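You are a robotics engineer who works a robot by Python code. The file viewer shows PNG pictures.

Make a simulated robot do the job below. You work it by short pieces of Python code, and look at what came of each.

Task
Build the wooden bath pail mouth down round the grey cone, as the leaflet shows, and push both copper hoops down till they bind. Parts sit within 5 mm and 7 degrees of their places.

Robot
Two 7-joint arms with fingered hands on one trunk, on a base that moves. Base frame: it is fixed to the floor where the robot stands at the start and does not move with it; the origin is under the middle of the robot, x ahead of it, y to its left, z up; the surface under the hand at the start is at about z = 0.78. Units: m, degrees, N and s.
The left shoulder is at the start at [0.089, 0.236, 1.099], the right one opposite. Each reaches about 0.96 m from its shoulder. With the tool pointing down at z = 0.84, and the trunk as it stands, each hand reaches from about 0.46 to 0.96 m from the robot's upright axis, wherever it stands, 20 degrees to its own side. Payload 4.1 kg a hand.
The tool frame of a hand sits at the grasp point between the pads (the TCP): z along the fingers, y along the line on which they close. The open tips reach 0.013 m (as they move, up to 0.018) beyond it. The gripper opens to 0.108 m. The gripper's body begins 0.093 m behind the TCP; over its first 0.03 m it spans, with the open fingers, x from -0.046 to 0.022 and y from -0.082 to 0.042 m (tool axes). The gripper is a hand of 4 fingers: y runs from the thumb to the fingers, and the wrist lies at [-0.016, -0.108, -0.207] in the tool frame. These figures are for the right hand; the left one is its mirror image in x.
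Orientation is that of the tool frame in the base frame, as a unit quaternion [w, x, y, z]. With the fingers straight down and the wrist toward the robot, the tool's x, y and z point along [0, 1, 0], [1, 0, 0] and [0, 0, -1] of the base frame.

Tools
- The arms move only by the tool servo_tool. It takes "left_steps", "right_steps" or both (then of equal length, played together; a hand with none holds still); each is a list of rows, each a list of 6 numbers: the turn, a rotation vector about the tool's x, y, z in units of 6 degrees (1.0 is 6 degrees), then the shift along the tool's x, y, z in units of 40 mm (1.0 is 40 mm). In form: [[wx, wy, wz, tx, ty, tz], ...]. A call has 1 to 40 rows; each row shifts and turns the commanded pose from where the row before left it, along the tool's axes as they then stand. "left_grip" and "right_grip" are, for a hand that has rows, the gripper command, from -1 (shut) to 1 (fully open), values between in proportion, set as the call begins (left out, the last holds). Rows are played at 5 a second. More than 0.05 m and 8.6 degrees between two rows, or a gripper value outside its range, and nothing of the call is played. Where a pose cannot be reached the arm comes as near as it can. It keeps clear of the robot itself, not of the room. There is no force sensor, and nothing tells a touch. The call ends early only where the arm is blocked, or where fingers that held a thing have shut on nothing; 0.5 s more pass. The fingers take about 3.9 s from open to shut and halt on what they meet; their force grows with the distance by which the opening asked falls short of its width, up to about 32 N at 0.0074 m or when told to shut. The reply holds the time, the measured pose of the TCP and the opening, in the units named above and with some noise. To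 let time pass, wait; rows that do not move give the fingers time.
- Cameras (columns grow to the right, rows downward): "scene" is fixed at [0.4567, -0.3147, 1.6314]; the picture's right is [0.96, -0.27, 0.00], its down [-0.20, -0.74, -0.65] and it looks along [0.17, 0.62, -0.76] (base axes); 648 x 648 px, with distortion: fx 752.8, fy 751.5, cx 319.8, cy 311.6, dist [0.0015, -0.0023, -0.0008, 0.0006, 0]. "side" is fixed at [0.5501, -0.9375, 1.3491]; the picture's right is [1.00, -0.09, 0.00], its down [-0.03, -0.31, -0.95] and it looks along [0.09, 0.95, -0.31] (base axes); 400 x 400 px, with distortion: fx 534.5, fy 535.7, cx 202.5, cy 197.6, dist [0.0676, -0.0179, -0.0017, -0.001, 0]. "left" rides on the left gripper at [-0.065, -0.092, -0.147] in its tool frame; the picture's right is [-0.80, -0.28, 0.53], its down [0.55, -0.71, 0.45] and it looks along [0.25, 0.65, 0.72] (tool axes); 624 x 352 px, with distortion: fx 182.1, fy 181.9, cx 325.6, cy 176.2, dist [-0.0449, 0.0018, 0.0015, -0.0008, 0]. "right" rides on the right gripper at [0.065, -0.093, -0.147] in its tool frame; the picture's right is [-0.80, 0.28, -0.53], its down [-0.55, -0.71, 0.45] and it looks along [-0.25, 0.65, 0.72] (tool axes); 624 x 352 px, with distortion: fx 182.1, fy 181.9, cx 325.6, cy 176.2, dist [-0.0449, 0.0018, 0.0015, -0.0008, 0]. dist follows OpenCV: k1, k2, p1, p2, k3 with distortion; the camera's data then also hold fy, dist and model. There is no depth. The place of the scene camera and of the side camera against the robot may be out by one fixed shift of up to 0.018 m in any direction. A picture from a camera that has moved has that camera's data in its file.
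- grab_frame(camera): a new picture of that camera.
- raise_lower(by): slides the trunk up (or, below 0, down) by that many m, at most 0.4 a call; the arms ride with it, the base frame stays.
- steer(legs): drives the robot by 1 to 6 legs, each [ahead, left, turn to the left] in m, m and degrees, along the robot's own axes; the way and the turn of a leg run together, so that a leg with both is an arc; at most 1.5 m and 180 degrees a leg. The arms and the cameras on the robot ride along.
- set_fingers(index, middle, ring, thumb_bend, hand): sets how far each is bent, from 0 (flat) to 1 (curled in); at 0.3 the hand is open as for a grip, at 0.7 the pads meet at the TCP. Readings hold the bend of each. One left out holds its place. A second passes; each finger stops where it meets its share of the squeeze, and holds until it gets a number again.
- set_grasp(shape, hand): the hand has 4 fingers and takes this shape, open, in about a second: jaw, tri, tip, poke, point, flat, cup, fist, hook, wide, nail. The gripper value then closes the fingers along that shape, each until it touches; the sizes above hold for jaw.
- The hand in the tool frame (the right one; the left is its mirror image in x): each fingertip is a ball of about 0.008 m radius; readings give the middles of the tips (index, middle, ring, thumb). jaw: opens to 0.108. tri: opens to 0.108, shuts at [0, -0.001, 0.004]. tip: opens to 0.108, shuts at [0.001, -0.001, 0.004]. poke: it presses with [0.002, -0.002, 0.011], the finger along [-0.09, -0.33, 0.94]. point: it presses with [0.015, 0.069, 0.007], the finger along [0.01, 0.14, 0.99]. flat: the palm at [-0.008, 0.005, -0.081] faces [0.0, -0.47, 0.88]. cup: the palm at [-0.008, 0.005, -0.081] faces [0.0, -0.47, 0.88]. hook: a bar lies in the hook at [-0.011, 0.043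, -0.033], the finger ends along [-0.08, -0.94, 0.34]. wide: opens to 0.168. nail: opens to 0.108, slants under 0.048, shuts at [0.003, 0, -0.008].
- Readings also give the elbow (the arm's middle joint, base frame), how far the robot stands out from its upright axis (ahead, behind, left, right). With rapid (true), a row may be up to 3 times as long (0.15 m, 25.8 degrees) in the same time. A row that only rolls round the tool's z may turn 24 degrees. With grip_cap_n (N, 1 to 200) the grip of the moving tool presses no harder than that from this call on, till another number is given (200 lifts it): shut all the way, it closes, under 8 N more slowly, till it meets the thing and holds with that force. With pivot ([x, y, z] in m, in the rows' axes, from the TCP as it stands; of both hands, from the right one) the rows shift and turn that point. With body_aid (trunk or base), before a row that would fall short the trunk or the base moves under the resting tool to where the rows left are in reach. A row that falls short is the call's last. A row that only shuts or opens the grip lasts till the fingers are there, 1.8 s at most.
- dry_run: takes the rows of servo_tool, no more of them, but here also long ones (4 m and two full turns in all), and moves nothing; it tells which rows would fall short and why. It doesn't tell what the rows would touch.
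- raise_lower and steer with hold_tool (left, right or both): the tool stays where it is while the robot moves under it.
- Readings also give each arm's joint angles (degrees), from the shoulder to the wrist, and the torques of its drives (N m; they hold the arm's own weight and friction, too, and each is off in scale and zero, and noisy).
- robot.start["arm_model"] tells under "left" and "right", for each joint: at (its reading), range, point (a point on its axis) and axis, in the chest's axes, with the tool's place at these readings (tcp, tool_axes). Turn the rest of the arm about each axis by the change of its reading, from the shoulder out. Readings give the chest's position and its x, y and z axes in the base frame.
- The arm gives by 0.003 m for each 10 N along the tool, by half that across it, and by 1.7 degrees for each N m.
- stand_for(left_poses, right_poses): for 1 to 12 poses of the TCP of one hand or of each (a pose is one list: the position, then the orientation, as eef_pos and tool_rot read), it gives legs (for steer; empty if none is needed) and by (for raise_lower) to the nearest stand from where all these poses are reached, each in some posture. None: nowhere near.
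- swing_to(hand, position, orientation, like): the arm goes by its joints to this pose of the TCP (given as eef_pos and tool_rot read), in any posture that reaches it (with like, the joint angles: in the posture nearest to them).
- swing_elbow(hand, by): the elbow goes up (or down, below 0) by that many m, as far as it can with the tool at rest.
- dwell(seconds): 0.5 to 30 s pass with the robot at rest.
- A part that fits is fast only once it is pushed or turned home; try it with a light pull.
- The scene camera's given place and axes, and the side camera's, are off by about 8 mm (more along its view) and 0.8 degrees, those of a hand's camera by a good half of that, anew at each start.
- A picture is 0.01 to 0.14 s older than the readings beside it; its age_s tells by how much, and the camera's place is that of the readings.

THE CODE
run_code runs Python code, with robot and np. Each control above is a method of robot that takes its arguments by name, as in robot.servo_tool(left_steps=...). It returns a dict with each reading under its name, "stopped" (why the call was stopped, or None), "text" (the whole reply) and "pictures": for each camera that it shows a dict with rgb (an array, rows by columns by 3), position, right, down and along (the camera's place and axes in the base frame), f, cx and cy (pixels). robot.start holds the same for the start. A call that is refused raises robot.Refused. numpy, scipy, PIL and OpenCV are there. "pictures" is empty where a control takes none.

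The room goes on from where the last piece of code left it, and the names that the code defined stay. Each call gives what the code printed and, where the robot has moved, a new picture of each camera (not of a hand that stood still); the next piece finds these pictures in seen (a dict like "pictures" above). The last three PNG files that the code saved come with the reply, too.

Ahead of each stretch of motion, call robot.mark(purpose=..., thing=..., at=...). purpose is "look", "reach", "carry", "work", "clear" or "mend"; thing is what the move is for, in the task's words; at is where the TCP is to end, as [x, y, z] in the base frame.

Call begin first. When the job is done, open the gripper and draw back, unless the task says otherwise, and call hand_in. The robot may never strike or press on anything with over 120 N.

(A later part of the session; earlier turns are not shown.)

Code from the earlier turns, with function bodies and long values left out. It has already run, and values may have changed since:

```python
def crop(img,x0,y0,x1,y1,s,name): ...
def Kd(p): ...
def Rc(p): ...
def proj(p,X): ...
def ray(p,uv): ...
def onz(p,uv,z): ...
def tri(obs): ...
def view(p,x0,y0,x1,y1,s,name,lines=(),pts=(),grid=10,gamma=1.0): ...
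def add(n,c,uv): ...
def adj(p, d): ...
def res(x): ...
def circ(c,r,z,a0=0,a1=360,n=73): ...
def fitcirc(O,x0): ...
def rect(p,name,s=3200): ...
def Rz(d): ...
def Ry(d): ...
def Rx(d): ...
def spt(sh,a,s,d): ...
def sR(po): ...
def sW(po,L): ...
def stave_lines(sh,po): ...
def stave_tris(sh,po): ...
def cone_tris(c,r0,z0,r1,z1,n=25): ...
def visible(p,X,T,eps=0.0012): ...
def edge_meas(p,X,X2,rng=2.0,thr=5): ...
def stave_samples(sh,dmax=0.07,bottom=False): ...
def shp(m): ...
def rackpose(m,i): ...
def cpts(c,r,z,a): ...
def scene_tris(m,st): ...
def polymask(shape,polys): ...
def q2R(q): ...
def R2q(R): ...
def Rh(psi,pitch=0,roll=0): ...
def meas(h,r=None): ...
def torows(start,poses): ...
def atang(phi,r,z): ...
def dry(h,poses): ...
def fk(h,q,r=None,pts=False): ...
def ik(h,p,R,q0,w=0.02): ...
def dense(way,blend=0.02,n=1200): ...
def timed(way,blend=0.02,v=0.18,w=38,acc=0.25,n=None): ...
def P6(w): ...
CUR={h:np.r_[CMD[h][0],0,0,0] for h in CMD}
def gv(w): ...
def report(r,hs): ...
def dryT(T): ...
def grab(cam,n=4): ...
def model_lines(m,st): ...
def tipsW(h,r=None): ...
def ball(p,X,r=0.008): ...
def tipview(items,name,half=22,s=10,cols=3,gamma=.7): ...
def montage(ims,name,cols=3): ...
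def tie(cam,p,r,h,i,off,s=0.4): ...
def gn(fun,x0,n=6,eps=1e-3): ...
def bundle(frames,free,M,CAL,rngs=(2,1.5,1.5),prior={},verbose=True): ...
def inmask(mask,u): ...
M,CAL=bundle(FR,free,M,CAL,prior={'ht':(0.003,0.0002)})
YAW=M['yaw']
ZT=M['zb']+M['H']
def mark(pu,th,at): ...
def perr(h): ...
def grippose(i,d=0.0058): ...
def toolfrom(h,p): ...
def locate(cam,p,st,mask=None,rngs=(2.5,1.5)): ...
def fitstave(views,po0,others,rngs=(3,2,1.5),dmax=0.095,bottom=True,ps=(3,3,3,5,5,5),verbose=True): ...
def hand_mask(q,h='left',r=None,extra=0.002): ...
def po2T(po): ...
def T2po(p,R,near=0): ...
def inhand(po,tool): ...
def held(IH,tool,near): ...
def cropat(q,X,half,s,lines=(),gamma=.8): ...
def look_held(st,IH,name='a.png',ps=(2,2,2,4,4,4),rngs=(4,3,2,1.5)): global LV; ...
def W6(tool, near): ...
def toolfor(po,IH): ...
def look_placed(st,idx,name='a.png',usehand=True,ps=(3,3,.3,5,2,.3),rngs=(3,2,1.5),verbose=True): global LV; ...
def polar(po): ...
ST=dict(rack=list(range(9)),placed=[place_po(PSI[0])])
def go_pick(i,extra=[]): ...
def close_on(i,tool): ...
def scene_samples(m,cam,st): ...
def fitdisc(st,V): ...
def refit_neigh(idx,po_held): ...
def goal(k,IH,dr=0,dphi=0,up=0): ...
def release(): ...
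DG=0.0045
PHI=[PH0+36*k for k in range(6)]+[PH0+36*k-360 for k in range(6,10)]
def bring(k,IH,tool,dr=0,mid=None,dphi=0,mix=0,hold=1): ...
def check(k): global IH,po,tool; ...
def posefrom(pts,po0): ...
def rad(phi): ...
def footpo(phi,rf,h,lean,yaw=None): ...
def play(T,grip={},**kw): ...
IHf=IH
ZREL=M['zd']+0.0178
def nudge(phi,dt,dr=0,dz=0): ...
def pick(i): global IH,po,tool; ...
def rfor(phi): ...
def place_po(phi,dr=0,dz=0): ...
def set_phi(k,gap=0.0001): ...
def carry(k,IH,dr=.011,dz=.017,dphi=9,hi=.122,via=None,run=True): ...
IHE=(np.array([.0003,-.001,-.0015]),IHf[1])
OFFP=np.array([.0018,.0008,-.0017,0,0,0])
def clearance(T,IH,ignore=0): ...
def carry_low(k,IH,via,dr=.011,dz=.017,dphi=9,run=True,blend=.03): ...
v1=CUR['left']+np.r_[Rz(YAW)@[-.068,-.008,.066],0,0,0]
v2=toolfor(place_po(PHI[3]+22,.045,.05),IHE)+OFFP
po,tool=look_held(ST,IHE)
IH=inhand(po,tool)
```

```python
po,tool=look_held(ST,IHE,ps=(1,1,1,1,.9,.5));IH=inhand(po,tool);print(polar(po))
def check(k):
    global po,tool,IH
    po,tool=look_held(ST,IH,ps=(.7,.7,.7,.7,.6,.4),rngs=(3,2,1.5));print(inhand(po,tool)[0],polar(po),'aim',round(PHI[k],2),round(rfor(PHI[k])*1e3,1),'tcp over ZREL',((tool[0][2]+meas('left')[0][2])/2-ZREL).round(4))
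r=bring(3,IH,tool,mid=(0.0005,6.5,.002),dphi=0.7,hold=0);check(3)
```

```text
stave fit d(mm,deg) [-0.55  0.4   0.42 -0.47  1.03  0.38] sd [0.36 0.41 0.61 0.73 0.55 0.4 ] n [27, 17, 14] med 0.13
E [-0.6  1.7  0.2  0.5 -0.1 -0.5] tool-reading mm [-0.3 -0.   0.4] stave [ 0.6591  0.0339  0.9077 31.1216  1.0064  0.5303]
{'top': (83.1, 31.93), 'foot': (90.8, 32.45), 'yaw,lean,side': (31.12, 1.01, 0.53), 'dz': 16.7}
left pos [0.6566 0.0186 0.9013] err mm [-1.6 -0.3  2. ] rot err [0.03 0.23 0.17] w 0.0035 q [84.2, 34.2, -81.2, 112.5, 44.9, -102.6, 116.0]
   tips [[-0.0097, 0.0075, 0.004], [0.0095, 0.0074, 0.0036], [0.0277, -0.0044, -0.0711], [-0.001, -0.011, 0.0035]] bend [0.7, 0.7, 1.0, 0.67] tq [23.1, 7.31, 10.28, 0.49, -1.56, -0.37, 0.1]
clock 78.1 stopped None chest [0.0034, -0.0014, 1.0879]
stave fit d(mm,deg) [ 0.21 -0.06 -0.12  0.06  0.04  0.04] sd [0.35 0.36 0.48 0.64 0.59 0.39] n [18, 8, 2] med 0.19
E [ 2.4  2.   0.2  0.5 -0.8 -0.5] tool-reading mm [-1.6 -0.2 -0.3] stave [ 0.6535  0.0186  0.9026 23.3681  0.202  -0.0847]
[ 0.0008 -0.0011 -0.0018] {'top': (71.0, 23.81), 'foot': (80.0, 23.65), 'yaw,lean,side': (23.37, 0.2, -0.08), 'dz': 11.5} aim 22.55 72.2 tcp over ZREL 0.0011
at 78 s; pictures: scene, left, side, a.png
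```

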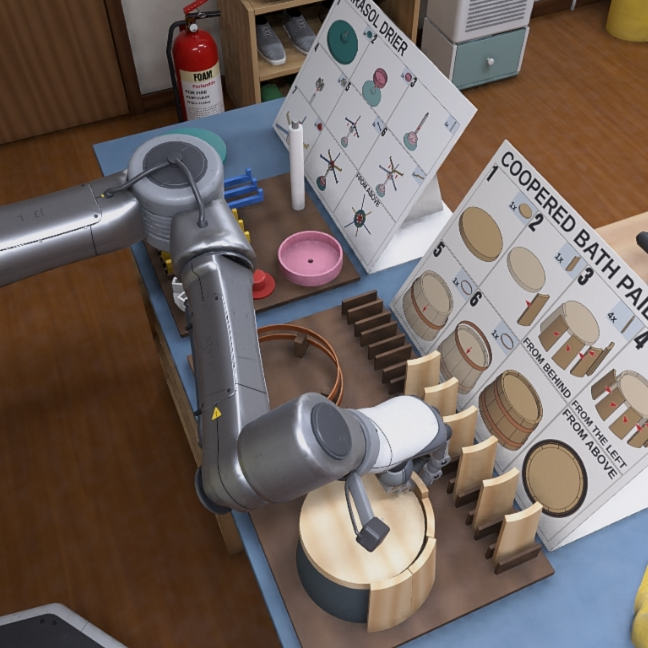

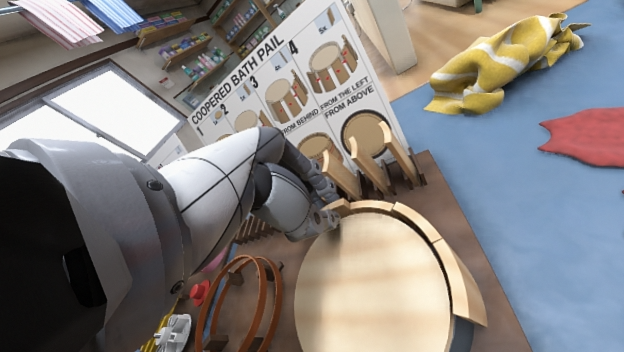

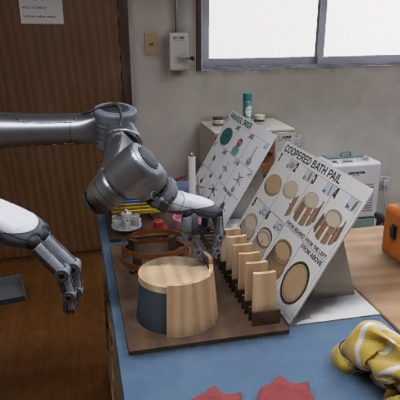

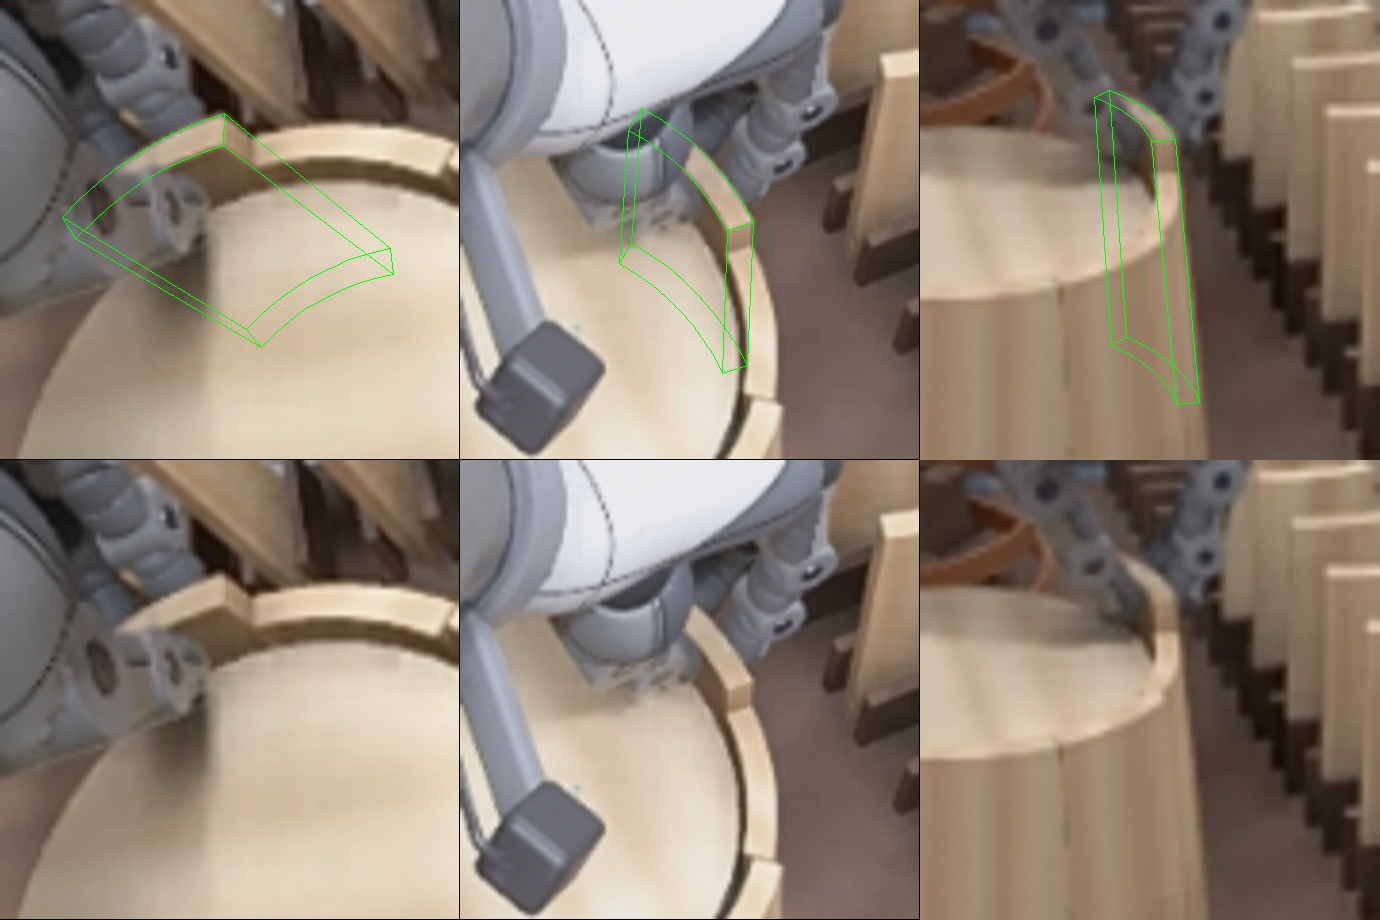

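```python
def fine(k,gain=.8):
    o=polar(po);ph=(o['top'][1]+o['foot'][1])/2;rr=(o['top'][0]+o['foot'][0]-9.4)/2e3
    dt=np.radians(PHI[k]-ph)*.075;dr=rfor(PHI[k])-rr;dz=ZREL-(tool[0][2]+meas('left')[0][2])/2;print('fine mm',round(dt*1e3,1),round(dr*1e3,1),round(dz*1e3,1))
    assert max(abs(dt),abs(dr),abs(dz))<.005
    return nudge(PHI[k],dt*gain,dr*gain,dz*gain)
fine(3);check(3)
def good(k):
    o=polar(po);return abs((o['top'][1]+o['foot'][1])/2-PHI[k])<.8 and abs(o['top'][0]-rfor(PHI[k])*1e3)<1.6
if good(3):
    r=release();ST['placed'].append(np.r_[po[:2],ZT,po[3],0,0]);tool=look_placed(ST,[2,3],name='b.png')
```

```text
fine mm -1.5 1.4 -1.1
left pos [0.6573 0.0178 0.8983] err mm [-2.4 -0.4 -0.1] rot err [ 0.01 -0.09  0.06] w 0.0036 q [84.0, 34.4, -81.5, 112.5, 44.1, -101.7, 115.4]
   tips [[-0.0097, 0.0075, 0.004], [0.0095, 0.0074, 0.0036], [0.0277, -0.0044, -0.0711], [-0.001, -0.011, 0.0035]] bend [0.7, 0.7, 1.0, 0.67] tq [23.48, 7.16, 10.58, 0.06, -1.58, -0.35, 0.03]
clock 79.0 stopped None chest [0.0034, -0.0014, 1.0879]
stave fit d(mm,deg) [-0.29 -0.38  0.34 -0.33  0.43  0.13] sd [0.34 0.38 0.46 0.63 0.39 0.38] n [16, 9, 14] med 0.18
E [ 0.3  1.8  0.4  0.4 -0.2 -0.5] tool-reading mm [ 0.2 -0.   1.1] stave [ 0.6555  0.0177  0.9015 21.9585  0.3712 -0.125 ]
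[ 0.0007 -0.0016 -0.0024] {'top': (72.5, 22.51), 'foot': (81.2, 22.3), 'yaw,lean,side': (21.96, 0.37, -0.12), 'dz': 10.4} aim 22.55 72.2 tcp over ZREL -0.0012
left pos [0.6581 0.0178 0.9217] err mm [-1.6 -0.4  1.3] rot err [ 0.01 -0.09  0.06] w 0.0175 q [85.4, 34.9, -79.6, 112.8, 46.0, -102.9, 114.3]
   tips [[-0.0104, 0.0162, 0.0038], [0.0092, 0.0154, 0.0048], [0.0273, -0.0073, -0.06], [-0.0002, -0.0177, 0.0027]] bend [0.63, 0.63, 0.95, 0.63] tq [23.72, 6.27, 10.24, -0.33, -1.47, -0.47, 0.03]
clock 81.6 stopped None chest [0.0033, -0.0013, 1.0879]
stave fit d(mm,deg) [-0.03 -0.38 -0.03 -0.39 -0.07  0.01] sd [0.15 0.31 0.25 0.49 0.31 0.29] n [32, 37, 31] med 0.12
stave fit d(mm,deg) [-0.58 -0.86  0.07  0.4  -0.34  0.01] sd [0.31 0.41 0.28 1.09 0.46 0.3 ] n [14, 41, 13] med 0.09
0 {'top': (71.9, -85.15), 'foot': (81.3, -85.02), 'yaw,lean,side': (-84.59, -0.03, 0.05), 'dz': 0.0}
1 {'top': (72.6, -49.46), 'foot': (82.3, -49.7), 'yaw,lean,side': (-52.22, -0.17, 0.07), 'dz': 0.0}
2 {'top': (70.7, -13.58), 'foot': (80.2, -13.57), 'yaw,lean,side': (-13.69, -0.07, 0.01), 'dz': -0.0}
3 {'top': (71.6, 22.05), 'foot': (81.6, 22.11), 'yaw,lean,side': (22.36, -0.34, 0.01), 'dz': 0.1}
at 82 s; pictures: scene, left, side, a.png, b.png
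```

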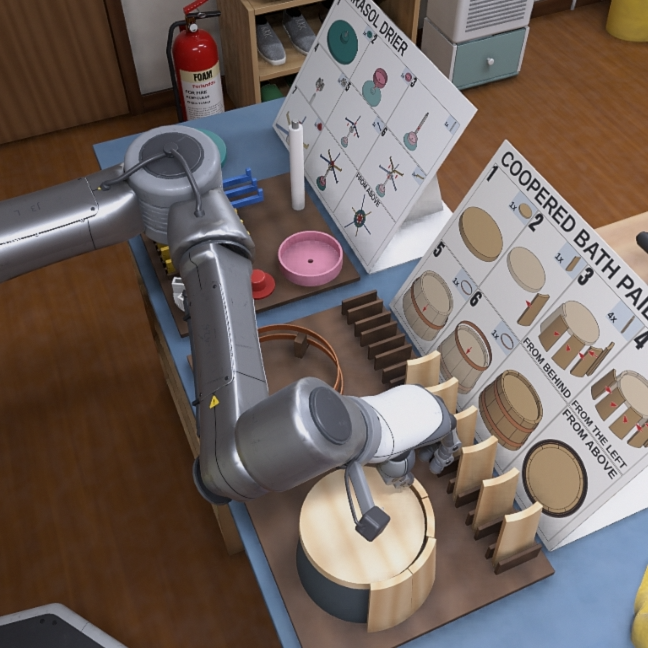

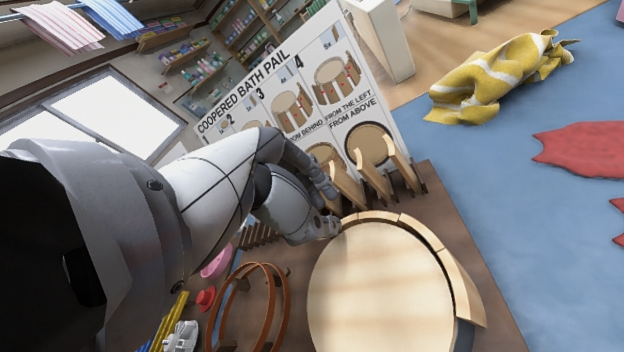

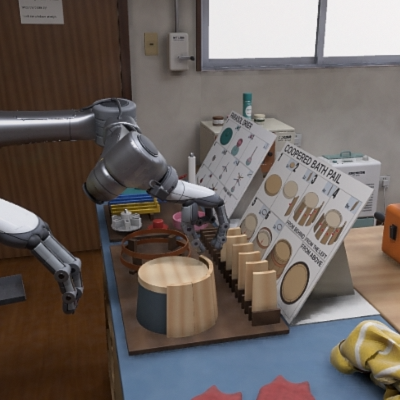

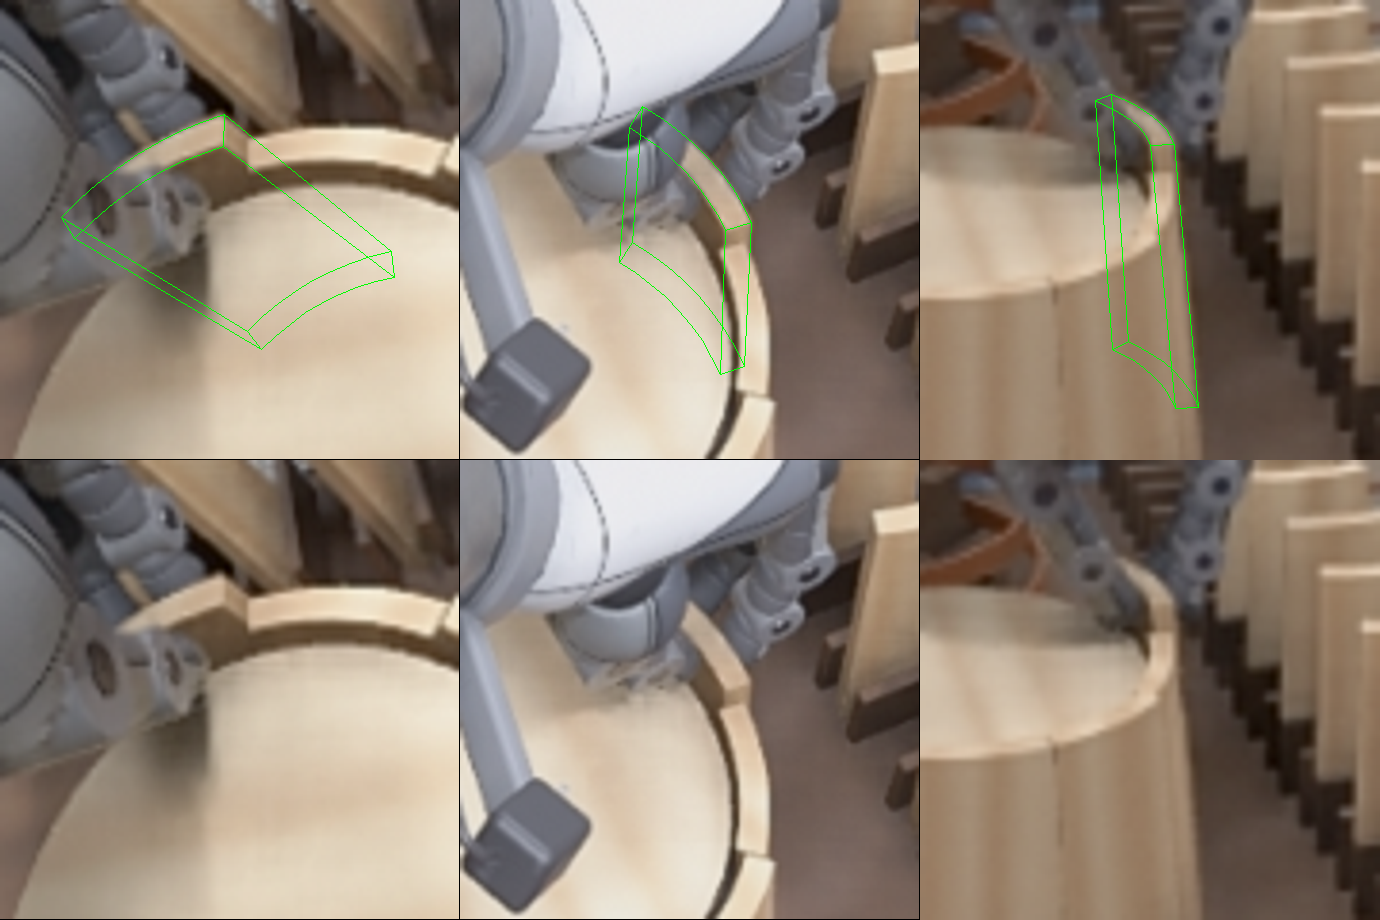

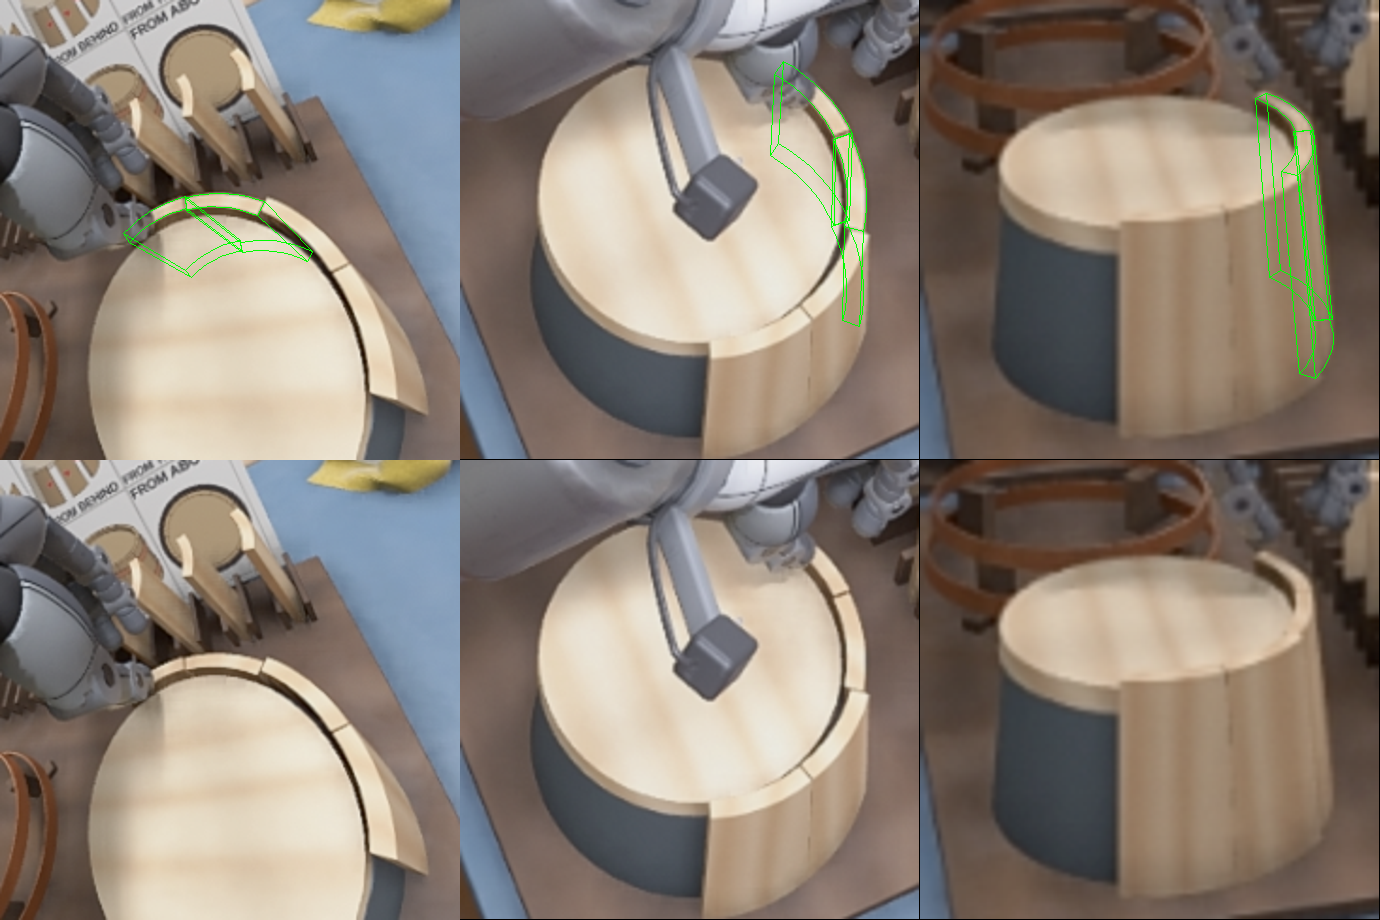

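```python
OFFG=np.array([.0025,0.,-.0003,0,0,0])
pick(5);set_phi(4)
v1=CUR['left']+np.r_[Rz(YAW)@[-.07,-.008,.07],15,0,0]
T=carry_low(4,IHE,[v1],dr=.036,dz=.028,dphi=7,run=False)
print(dryT({'left':np.r_[T,[goal(4,IHE,0,7,.002)+OFFP,goal(4,IHE)+OFFP]]}))
```

```text
19 every row is in reach
left pos [0.7257 0.1731 0.8921] err mm [-0.9 -0.3  2.5] rot err [-0.07 -0.08 -0.03] w 0.0207 q [75.2, 54.2, -63.5, 78.1, 122.4, -61.5, -51.6]
   tips [[-0.0103, 0.0182, 0.004], [0.0083, 0.0176, 0.0046], [0.0273, -0.0073, -0.06], [0.0013, -0.0188, 0.0036]] bend [0.62, 0.62, 0.95, 0.62] tq [25.32, 9.89, 10.46, 0.2, -0.25, 0.52, 0.07]
clock 85.9 stopped None chest [0.0033, -0.0017, 1.0871]
stave fit d(mm,deg) [-0.07 -0.12  0.12 -0.05 -0.16  0.08] sd [0.24 0.24 0.17 0.38 0.14 0.25] n [64, 63, 28] med 0.14
stave fit d(mm,deg) [ 0.03  0.12  0.    0.03 -0.06  0.02] sd [0.16 0.37 0.23 0.58 0.31 0.29] n [32, 37, 28] med 0.11
stave fit d(mm,deg) [-0.64  1.76 -0.01  1.3  -0.4   0.02] sd [0.16 0.29 0.18 0.4  0.27 0.28] n [30, 32, 74] med 0.12
0 {'top': (71.9, -85.15), 'foot': (81.3, -85.02), 'yaw,lean,side': (-84.59, -0.03, 0.05), 'dz': 0.0}
1 {'top': (72.7, -49.56), 'foot': (82.4, -49.78), 'yaw,lean,side': (-52.27, -0.16, 0.08), 'dz': 0.1}
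2 {'top': (70.7, -13.48), 'foot': (80.2, -13.47), 'yaw,lean,side': (-13.66, -0.06, 0.02), 'dz': 0.0}
3 {'top': (71.7, 23.55), 'foot': (81.8, 23.59), 'yaw,lean,side': (23.66, -0.4, 0.02), 'dz': -0.0}
disc offset mm [-1.69  1.9 ] [0.09 0.1 ]
grip corr mm [-1.5  0.4 -2.4]
left pos [0.7249 0.1735 0.8899] err mm [-0.6 -0.2  2. ] rot err [ 0.04 -0.07 -0.03] w 0.0046 q [75.0, 54.3, -63.5, 78.4, 122.3, -61.3, -51.6]
   tips [[-0.0085, 0.0081, 0.0034], [0.0097, 0.0078, 0.004], [0.0277, -0.0068, -0.0638], [-0.0011, -0.0109, 0.0037]] bend [0.7, 0.7, 0.97, 0.67] tq [25.25, 9.37, 10.73, 0.46, -0.16, 0.51, 0.07]
clock 87.2 stopped None chest [0.0035, -0.0018, 1.0871]
stave fit d(mm,deg) [-0.29 -0.21  0.73  0.92 -1.55 -0.11] sd [0.26 0.37 0.37 1.   0.45 0.35] n [40, 33, 16] med 0.24
E [ 2.   2.  -0.2  0.3 -0.5 -0.2] tool-reading mm [ 0.4 -0.8  0.2] stave [  0.7249   0.1738   0.8917 -81.4094  -1.8306  -0.2697]
in hand [-0.0002 -0.0008 -0.0018] tcp-top -0.0011788885056536191
aim 4 58.95957125516975
25 every row is in reach
[0.035 0.034 0.031 0.025 0.025 0.032 0.037 0.039 0.04  0.042 0.043 0.045 0.046 0.047 0.048 0.049 0.048 0.046 0.044 0.042 0.04  0.039 0.038 0.038 0.037]
every row is in reach
left fingertips at the last pose, as now bent (base frame): [[0.639, 0.056, 0.897], [0.624, 0.065, 0.897], [0.596, 0.055, 0.961], [0.622, 0.044, 0.896]]
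at 87 s; pictures: scene, left, side, b.png, c.png, a.png
```

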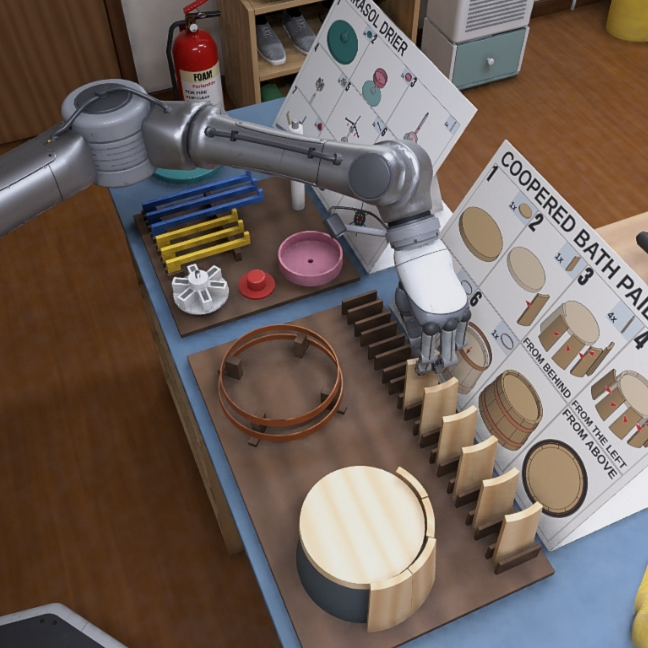

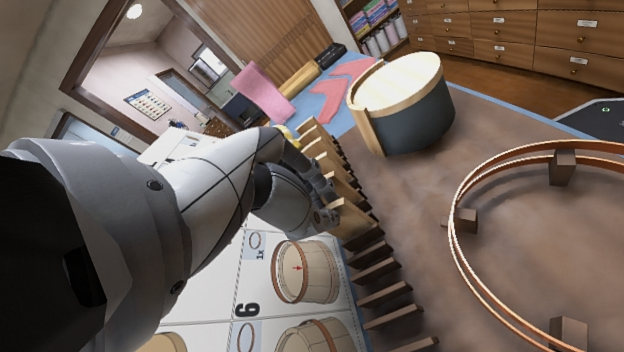

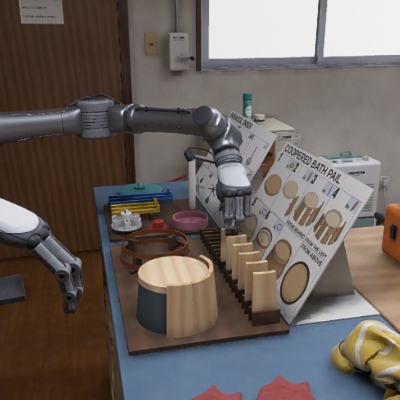

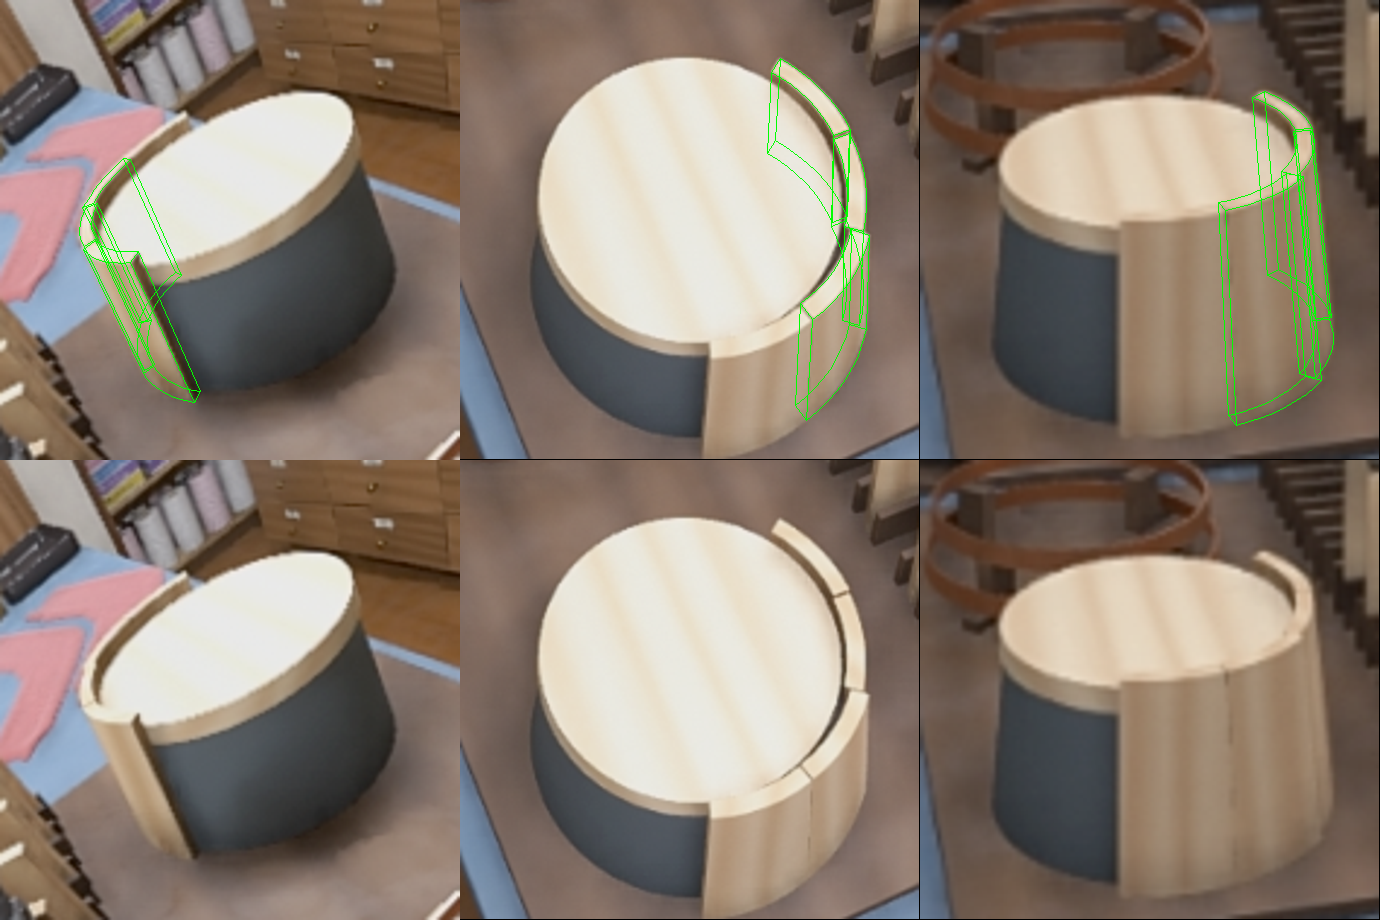

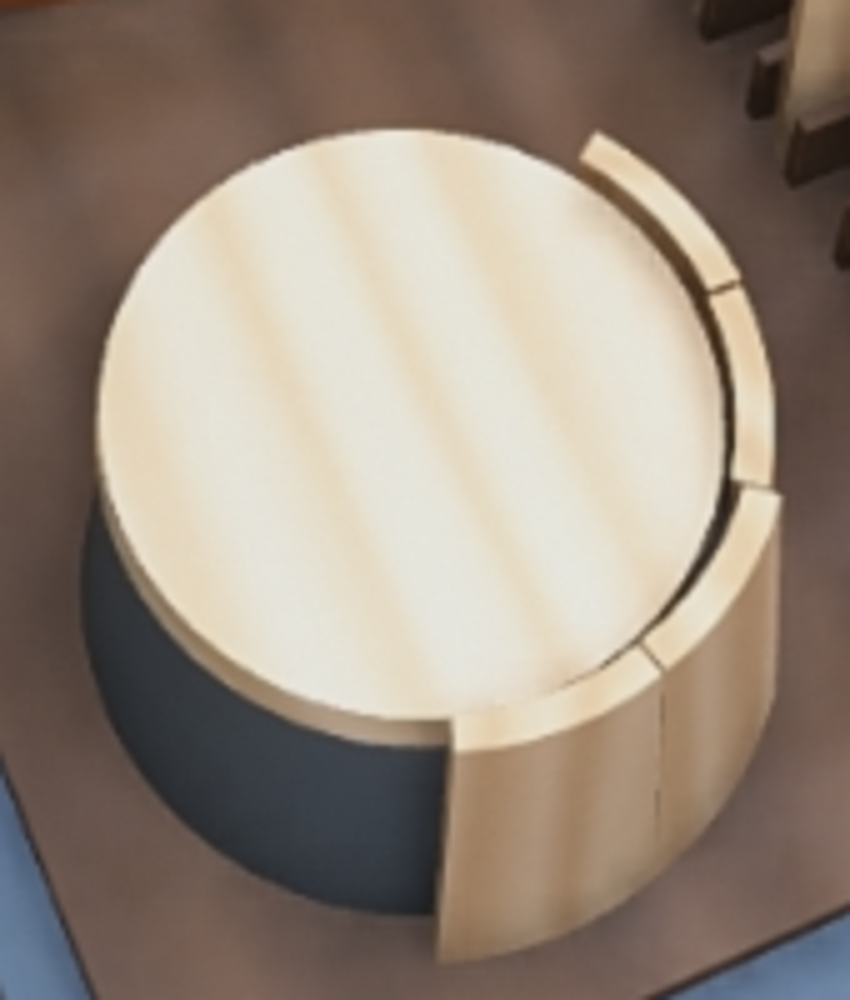

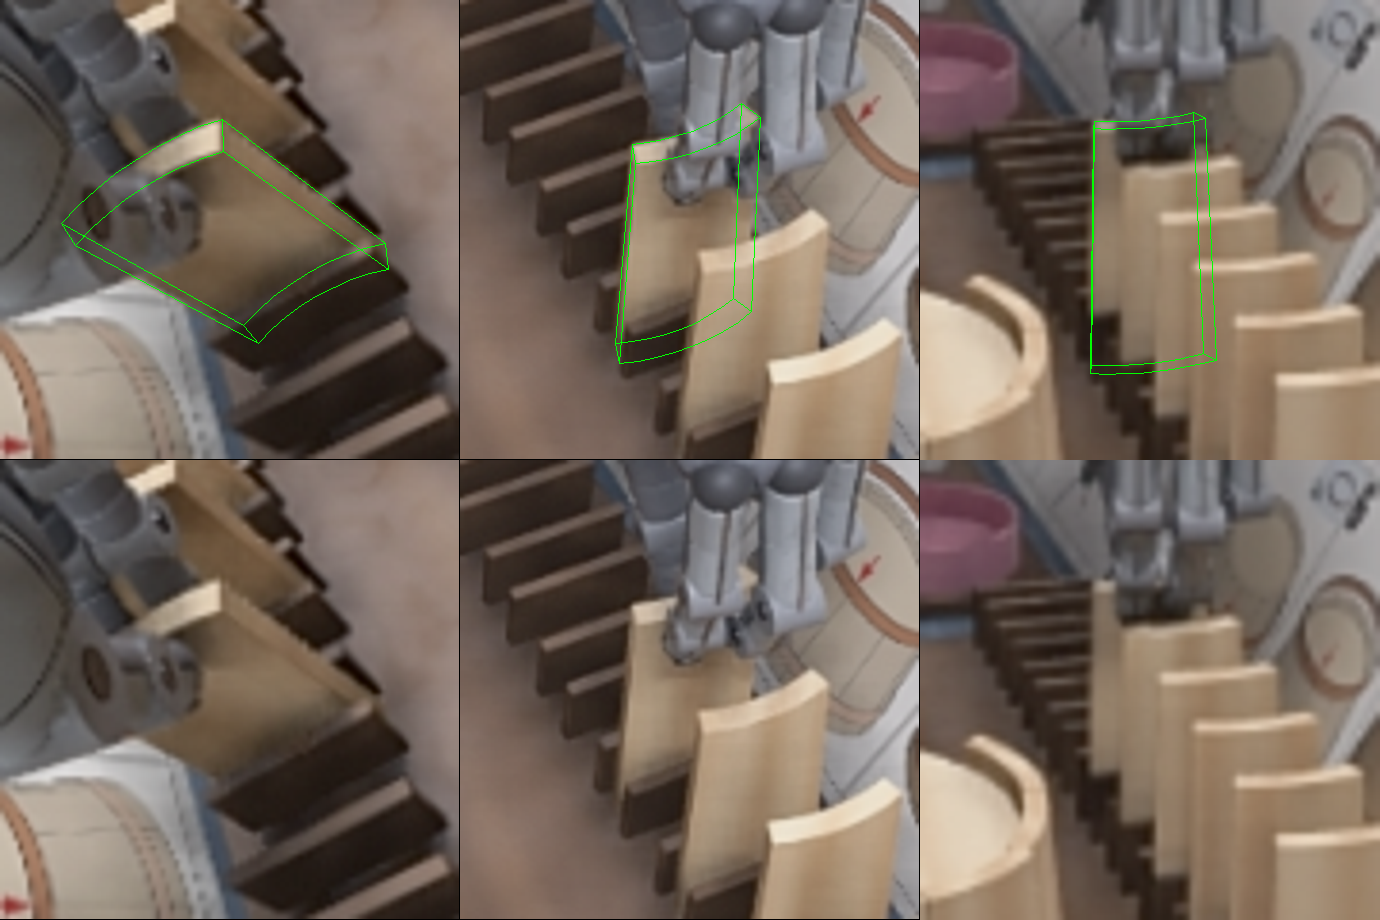

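```python
set_phi(4,-.0007)
r=carry_low(4,IHE,[v1],dr=.036,dz=.028,dphi=7)
po,tool=look_held(ST,IHE,ps=(1,1,1,1.2,1.2,.6));IH=inhand(po,tool);print(IH[0],polar(po),PHI[4]+7)
```

```text
aim 4 58.39329102733828
25 every row is in reach
[0.035 0.034 0.031 0.025 0.025 0.032 0.036 0.039 0.04  0.041 0.043 0.044 0.046 0.046 0.047 0.048 0.048 0.046 0.043 0.042 0.04  0.039 0.038 0.037 0.037]
left pos [0.6358 0.0916 0.9164] err mm [-0.7  0.9  0.4] rot err [0.14 0.21 0.07] w 0.0033 q [103.7, 34.4, -97.9, 107.3, 81.9, -106.2, 154.1]
   tips [[-0.01, 0.0076, 0.0033], [0.0093, 0.007, 0.0041], [0.0268, -0.0038, -0.0713], [-0.0007, -0.0117, 0.0024]] bend [0.7, 0.7, 1.0, 0.67] tq [23.41, 7.72, 8.61, -2.33, -1.36, -0.81, 0.03]
clock 92.7 stopped None chest [0.0033, -0.0025, 1.0882]
stave fit d(mm,deg) [ 0.07 -0.32 -0.33  0.46  0.19 -0.4 ] sd [0.28 0.68 0.73 0.93 0.58 0.33] n [48, 0, 18] med 0.15
E [ 1.1  0.2 -0.1  0.4 -0.6  0.3] tool-reading mm [-0.8 -1.3  0.8] stave [ 0.6342  0.089   0.9182 65.8829 -0.0061 -0.3677]
[ 0.0001 -0.0013 -0.0012] {'top': (109.1, 65.22), 'foot': (118.5, 64.96), 'yaw,lean,side': (65.88, -0.01, -0.37), 'dz': 27.1} 65.39329102733828
at 93 s; pictures: scene, left, side, a.png
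```

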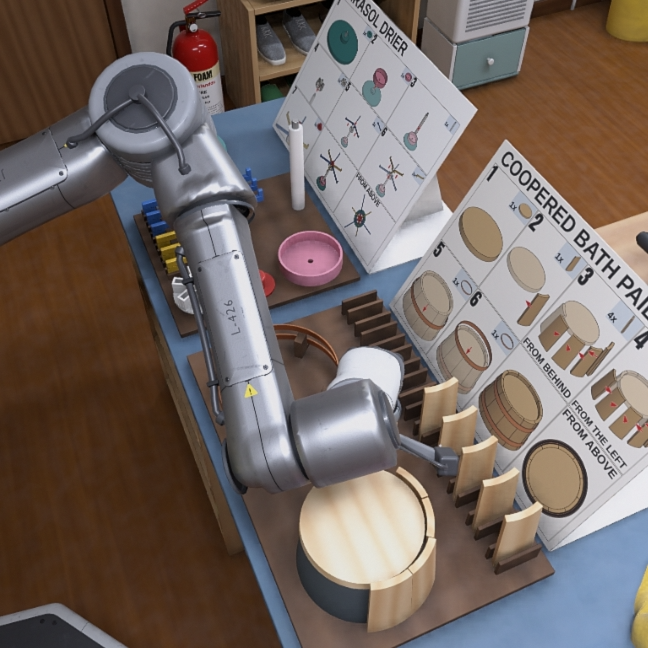

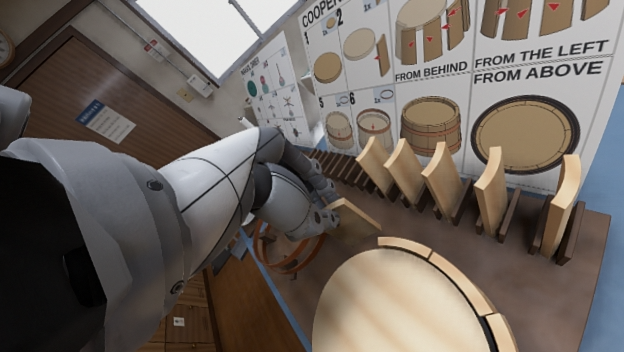

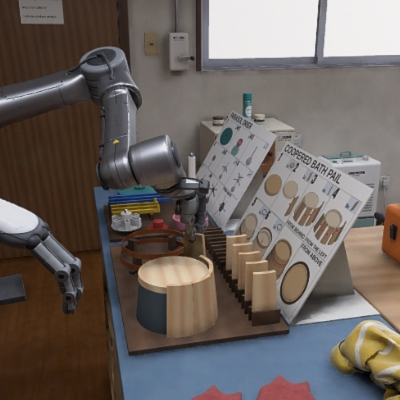

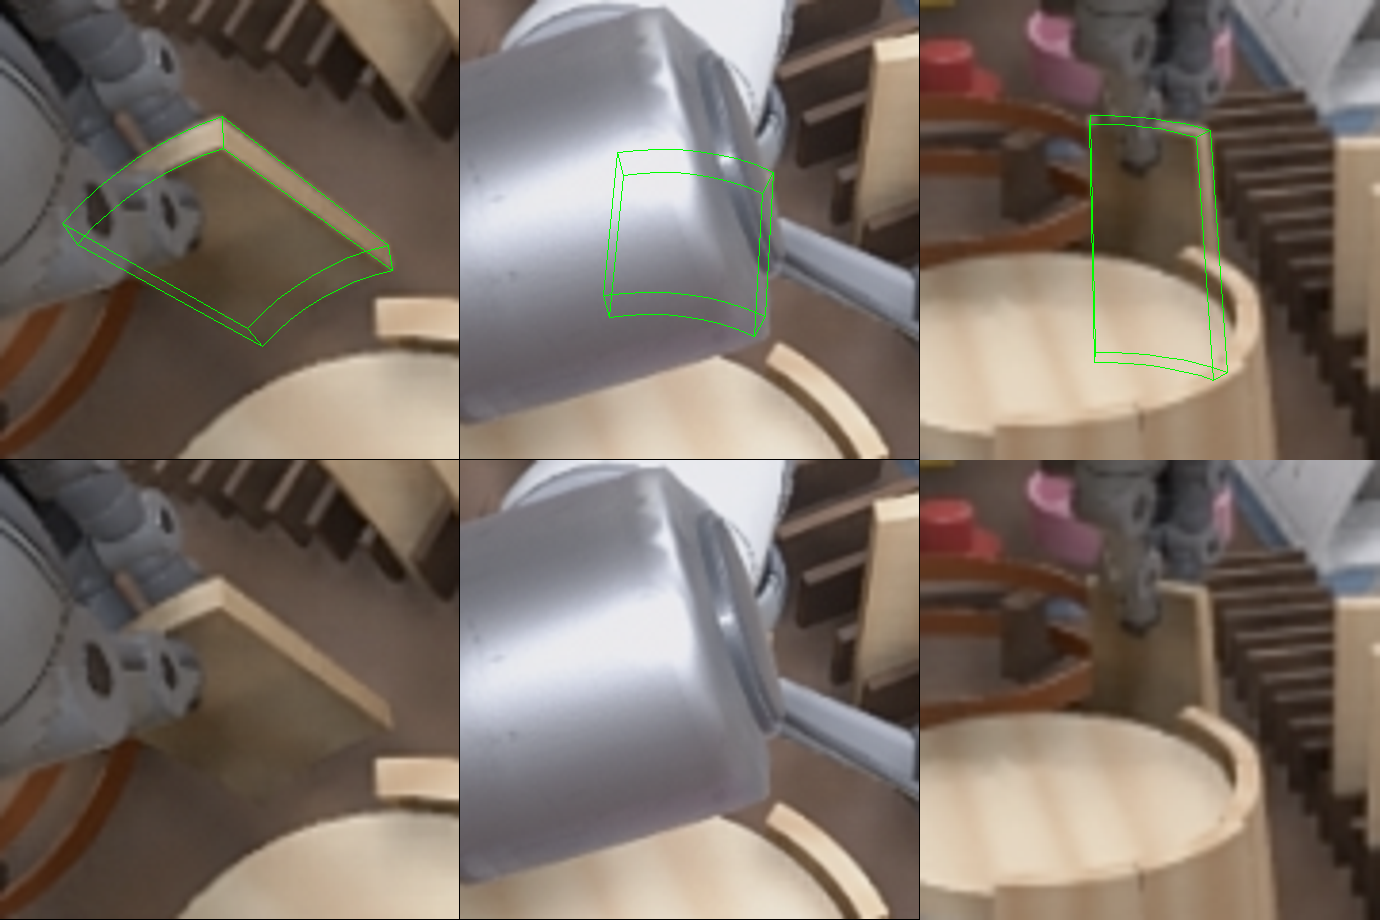

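```python
def bring(k,IH,tool,mids=((.012,7.5,.005),(.0005,6.5,.002)),end=(0,1.0,.0005),mix=.3,v=.05):
    OFF=CUR['left']-W6(tool,CUR['left'][3]);OFF[2]=CUR['left'][2]-(tool[0][2]+meas('left')[0][2])/2
    OFF[:3]=(1-mix)*OFF[:3]+mix*np.array([.0022,.0005,-.0012])
    T=timed([CUR['left']]+[goal(k,IH,*m_)+OFF for m_ in list(mids)+[end]],blend=.005,acc=.06,v=v)
    t=dryT({'left':T});assert t.startswith('every'),t
    return play({'left':T})
r=bring(4,IH,tool);check(4)
```

```text
left pos [0.6258 0.0534 0.9024] err mm [-2.3 -0.8  2.7] rot err [0.25 0.02 0.05] w 0.0035 q [108.5, 29.7, -104.1, 107.9, 82.7, -98.4, 153.7]
   tips [[-0.01, 0.0076, 0.0033], [0.0093, 0.007, 0.0041], [0.0268, -0.0038, -0.0713], [-0.0007, -0.0117, 0.0024]] bend [0.7, 0.7, 1.0, 0.67] tq [23.16, 9.06, 8.08, -3.18, -1.24, -0.87, 0.03]
clock 95.0 stopped None chest [0.0034, -0.0027, 1.088]
stave fit d(mm,deg) [-0.05  0.07 -0.02  0.07  0.05 -0.04] sd [0.32 0.51 0.53 0.66 0.59 0.39] n [16, 0, 3] med 0.17
E [-0.4  1.5  0.6  0.6 -0.2  0.2] tool-reading mm [-0.1 -0.8 -0.6] stave [ 0.6248  0.0515  0.9028 59.4908  0.1744 -0.2278]
[ 0.0002 -0.0013 -0.0012] {'top': (71.4, 59.46), 'foot': (80.5, 59.18), 'yaw,lean,side': (59.49, 0.17, -0.23), 'dz': 11.7} aim 58.39 72.7 tcp over ZREL 0.002
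at 95 s; pictures: scene, left, side, a.png
```

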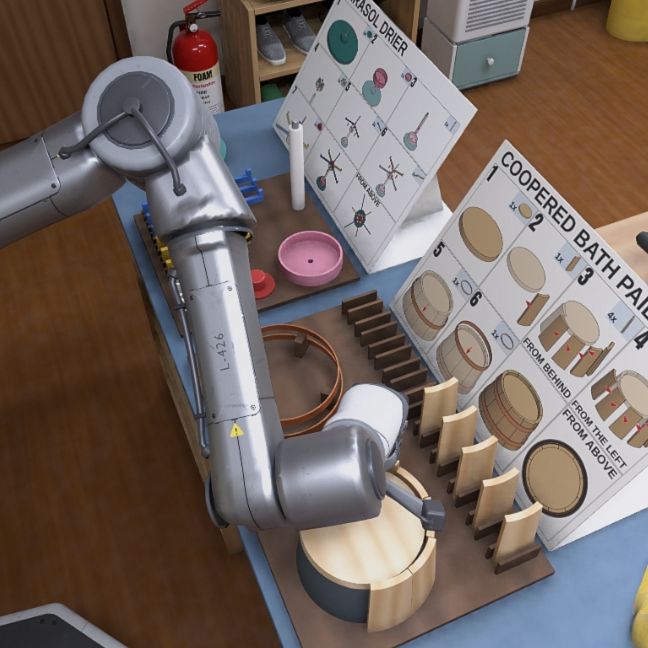

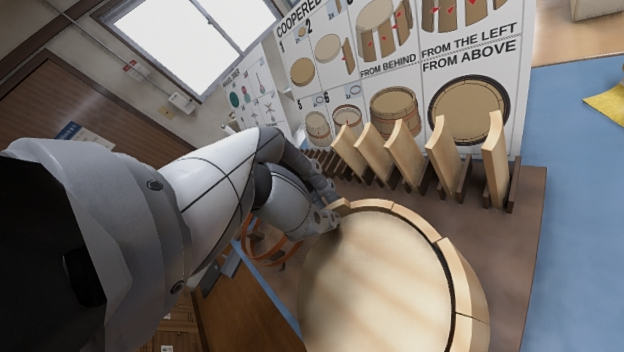

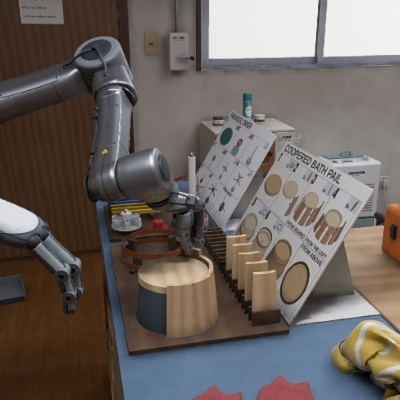

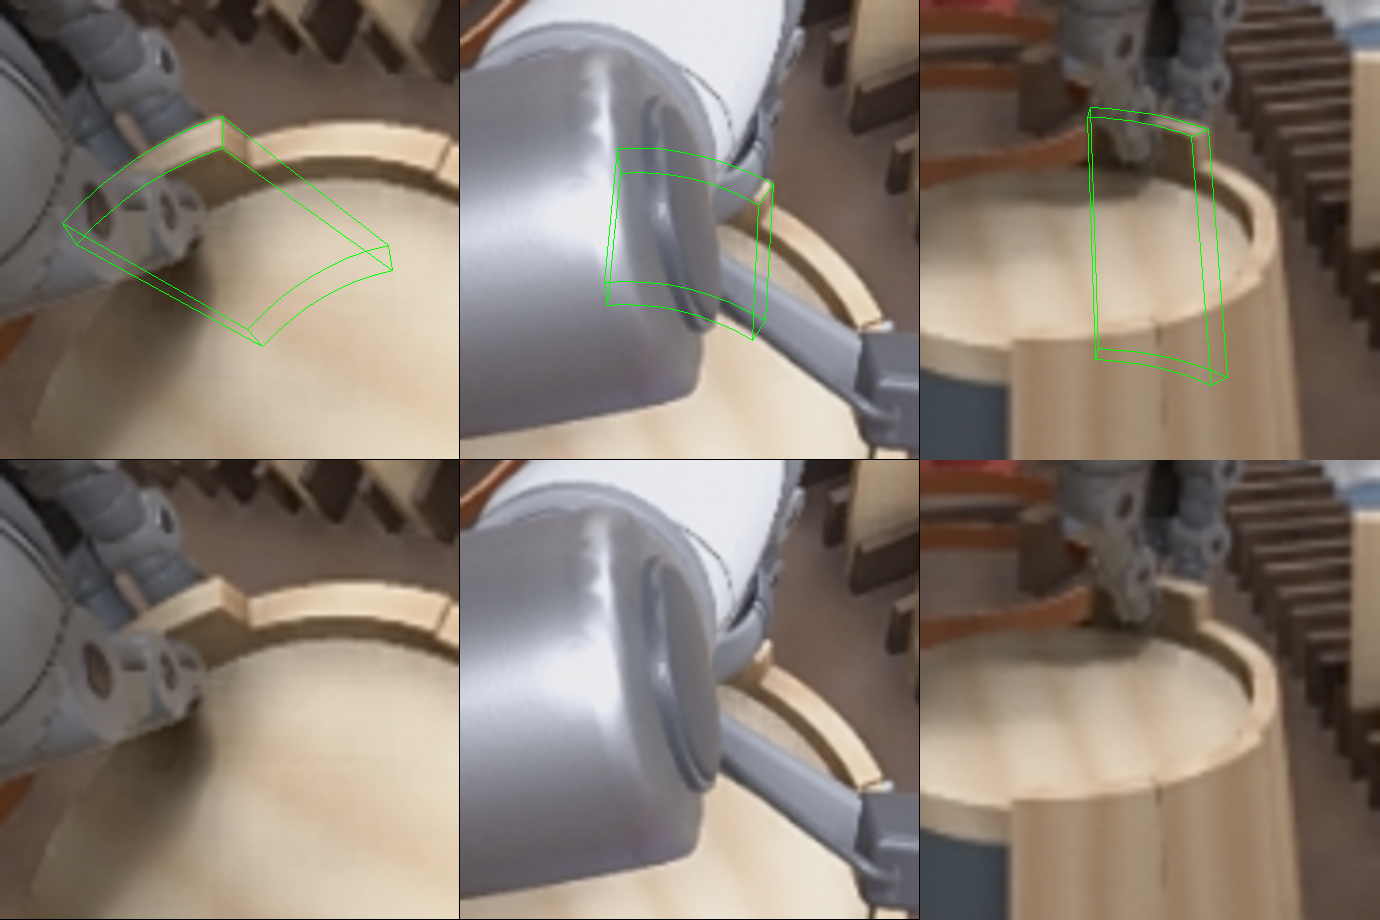

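```python
def finish(k):
    global tool
    fine(k);check(k)
    if good(k):
        release();ST['placed'].append(np.r_[po[:2],ZT,po[3],0,0]);tool=look_placed(ST,[k-1,k],name='b.png');return True
finish(4)
```

```text
fine mm -1.2 1.5 -2.0
left pos [0.6296 0.0538 0.8991] err mm [ 0.  -0.9  1.1] rot err [0.26 0.05 0.35] w 0.0035 q [108.3, 29.9, -104.3, 107.8, 82.1, -98.1, 153.1]
   tips [[-0.01, 0.0076, 0.0033], [0.0093, 0.007, 0.0041], [0.0268, -0.0038, -0.0713], [-0.0007, -0.0117, 0.0024]] bend [0.7, 0.7, 1.0, 0.67] tq [22.88, 8.95, 8.11, -2.73, -1.29, -0.85, 0.09]
clock 95.9 stopped None chest [0.0034, -0.0025, 1.088]
stave fit d(mm,deg) [-0.25  0.17  0.06  0.07  0.08 -0.  ] sd [0.31 0.5  0.53 0.66 0.59 0.39] n [17, 0, 1] med 0.14
E [ 1.4  1.1 -1.2  0.6 -0.6 -0.9] tool-reading mm [-1.1  0.9  0.1] stave [ 0.6274  0.0537  0.9002 58.9728  0.1652 -0.0501]
[ 0.0004 -0.0013 -0.0013] {'top': (74.7, 58.63), 'foot': (83.8, 58.6), 'yaw,lean,side': (58.97, 0.17, -0.05), 'dz': 9.2} aim 58.39 72.7 tcp over ZREL -0.0009
at 96 s; pictures: scene, side, a.png
```

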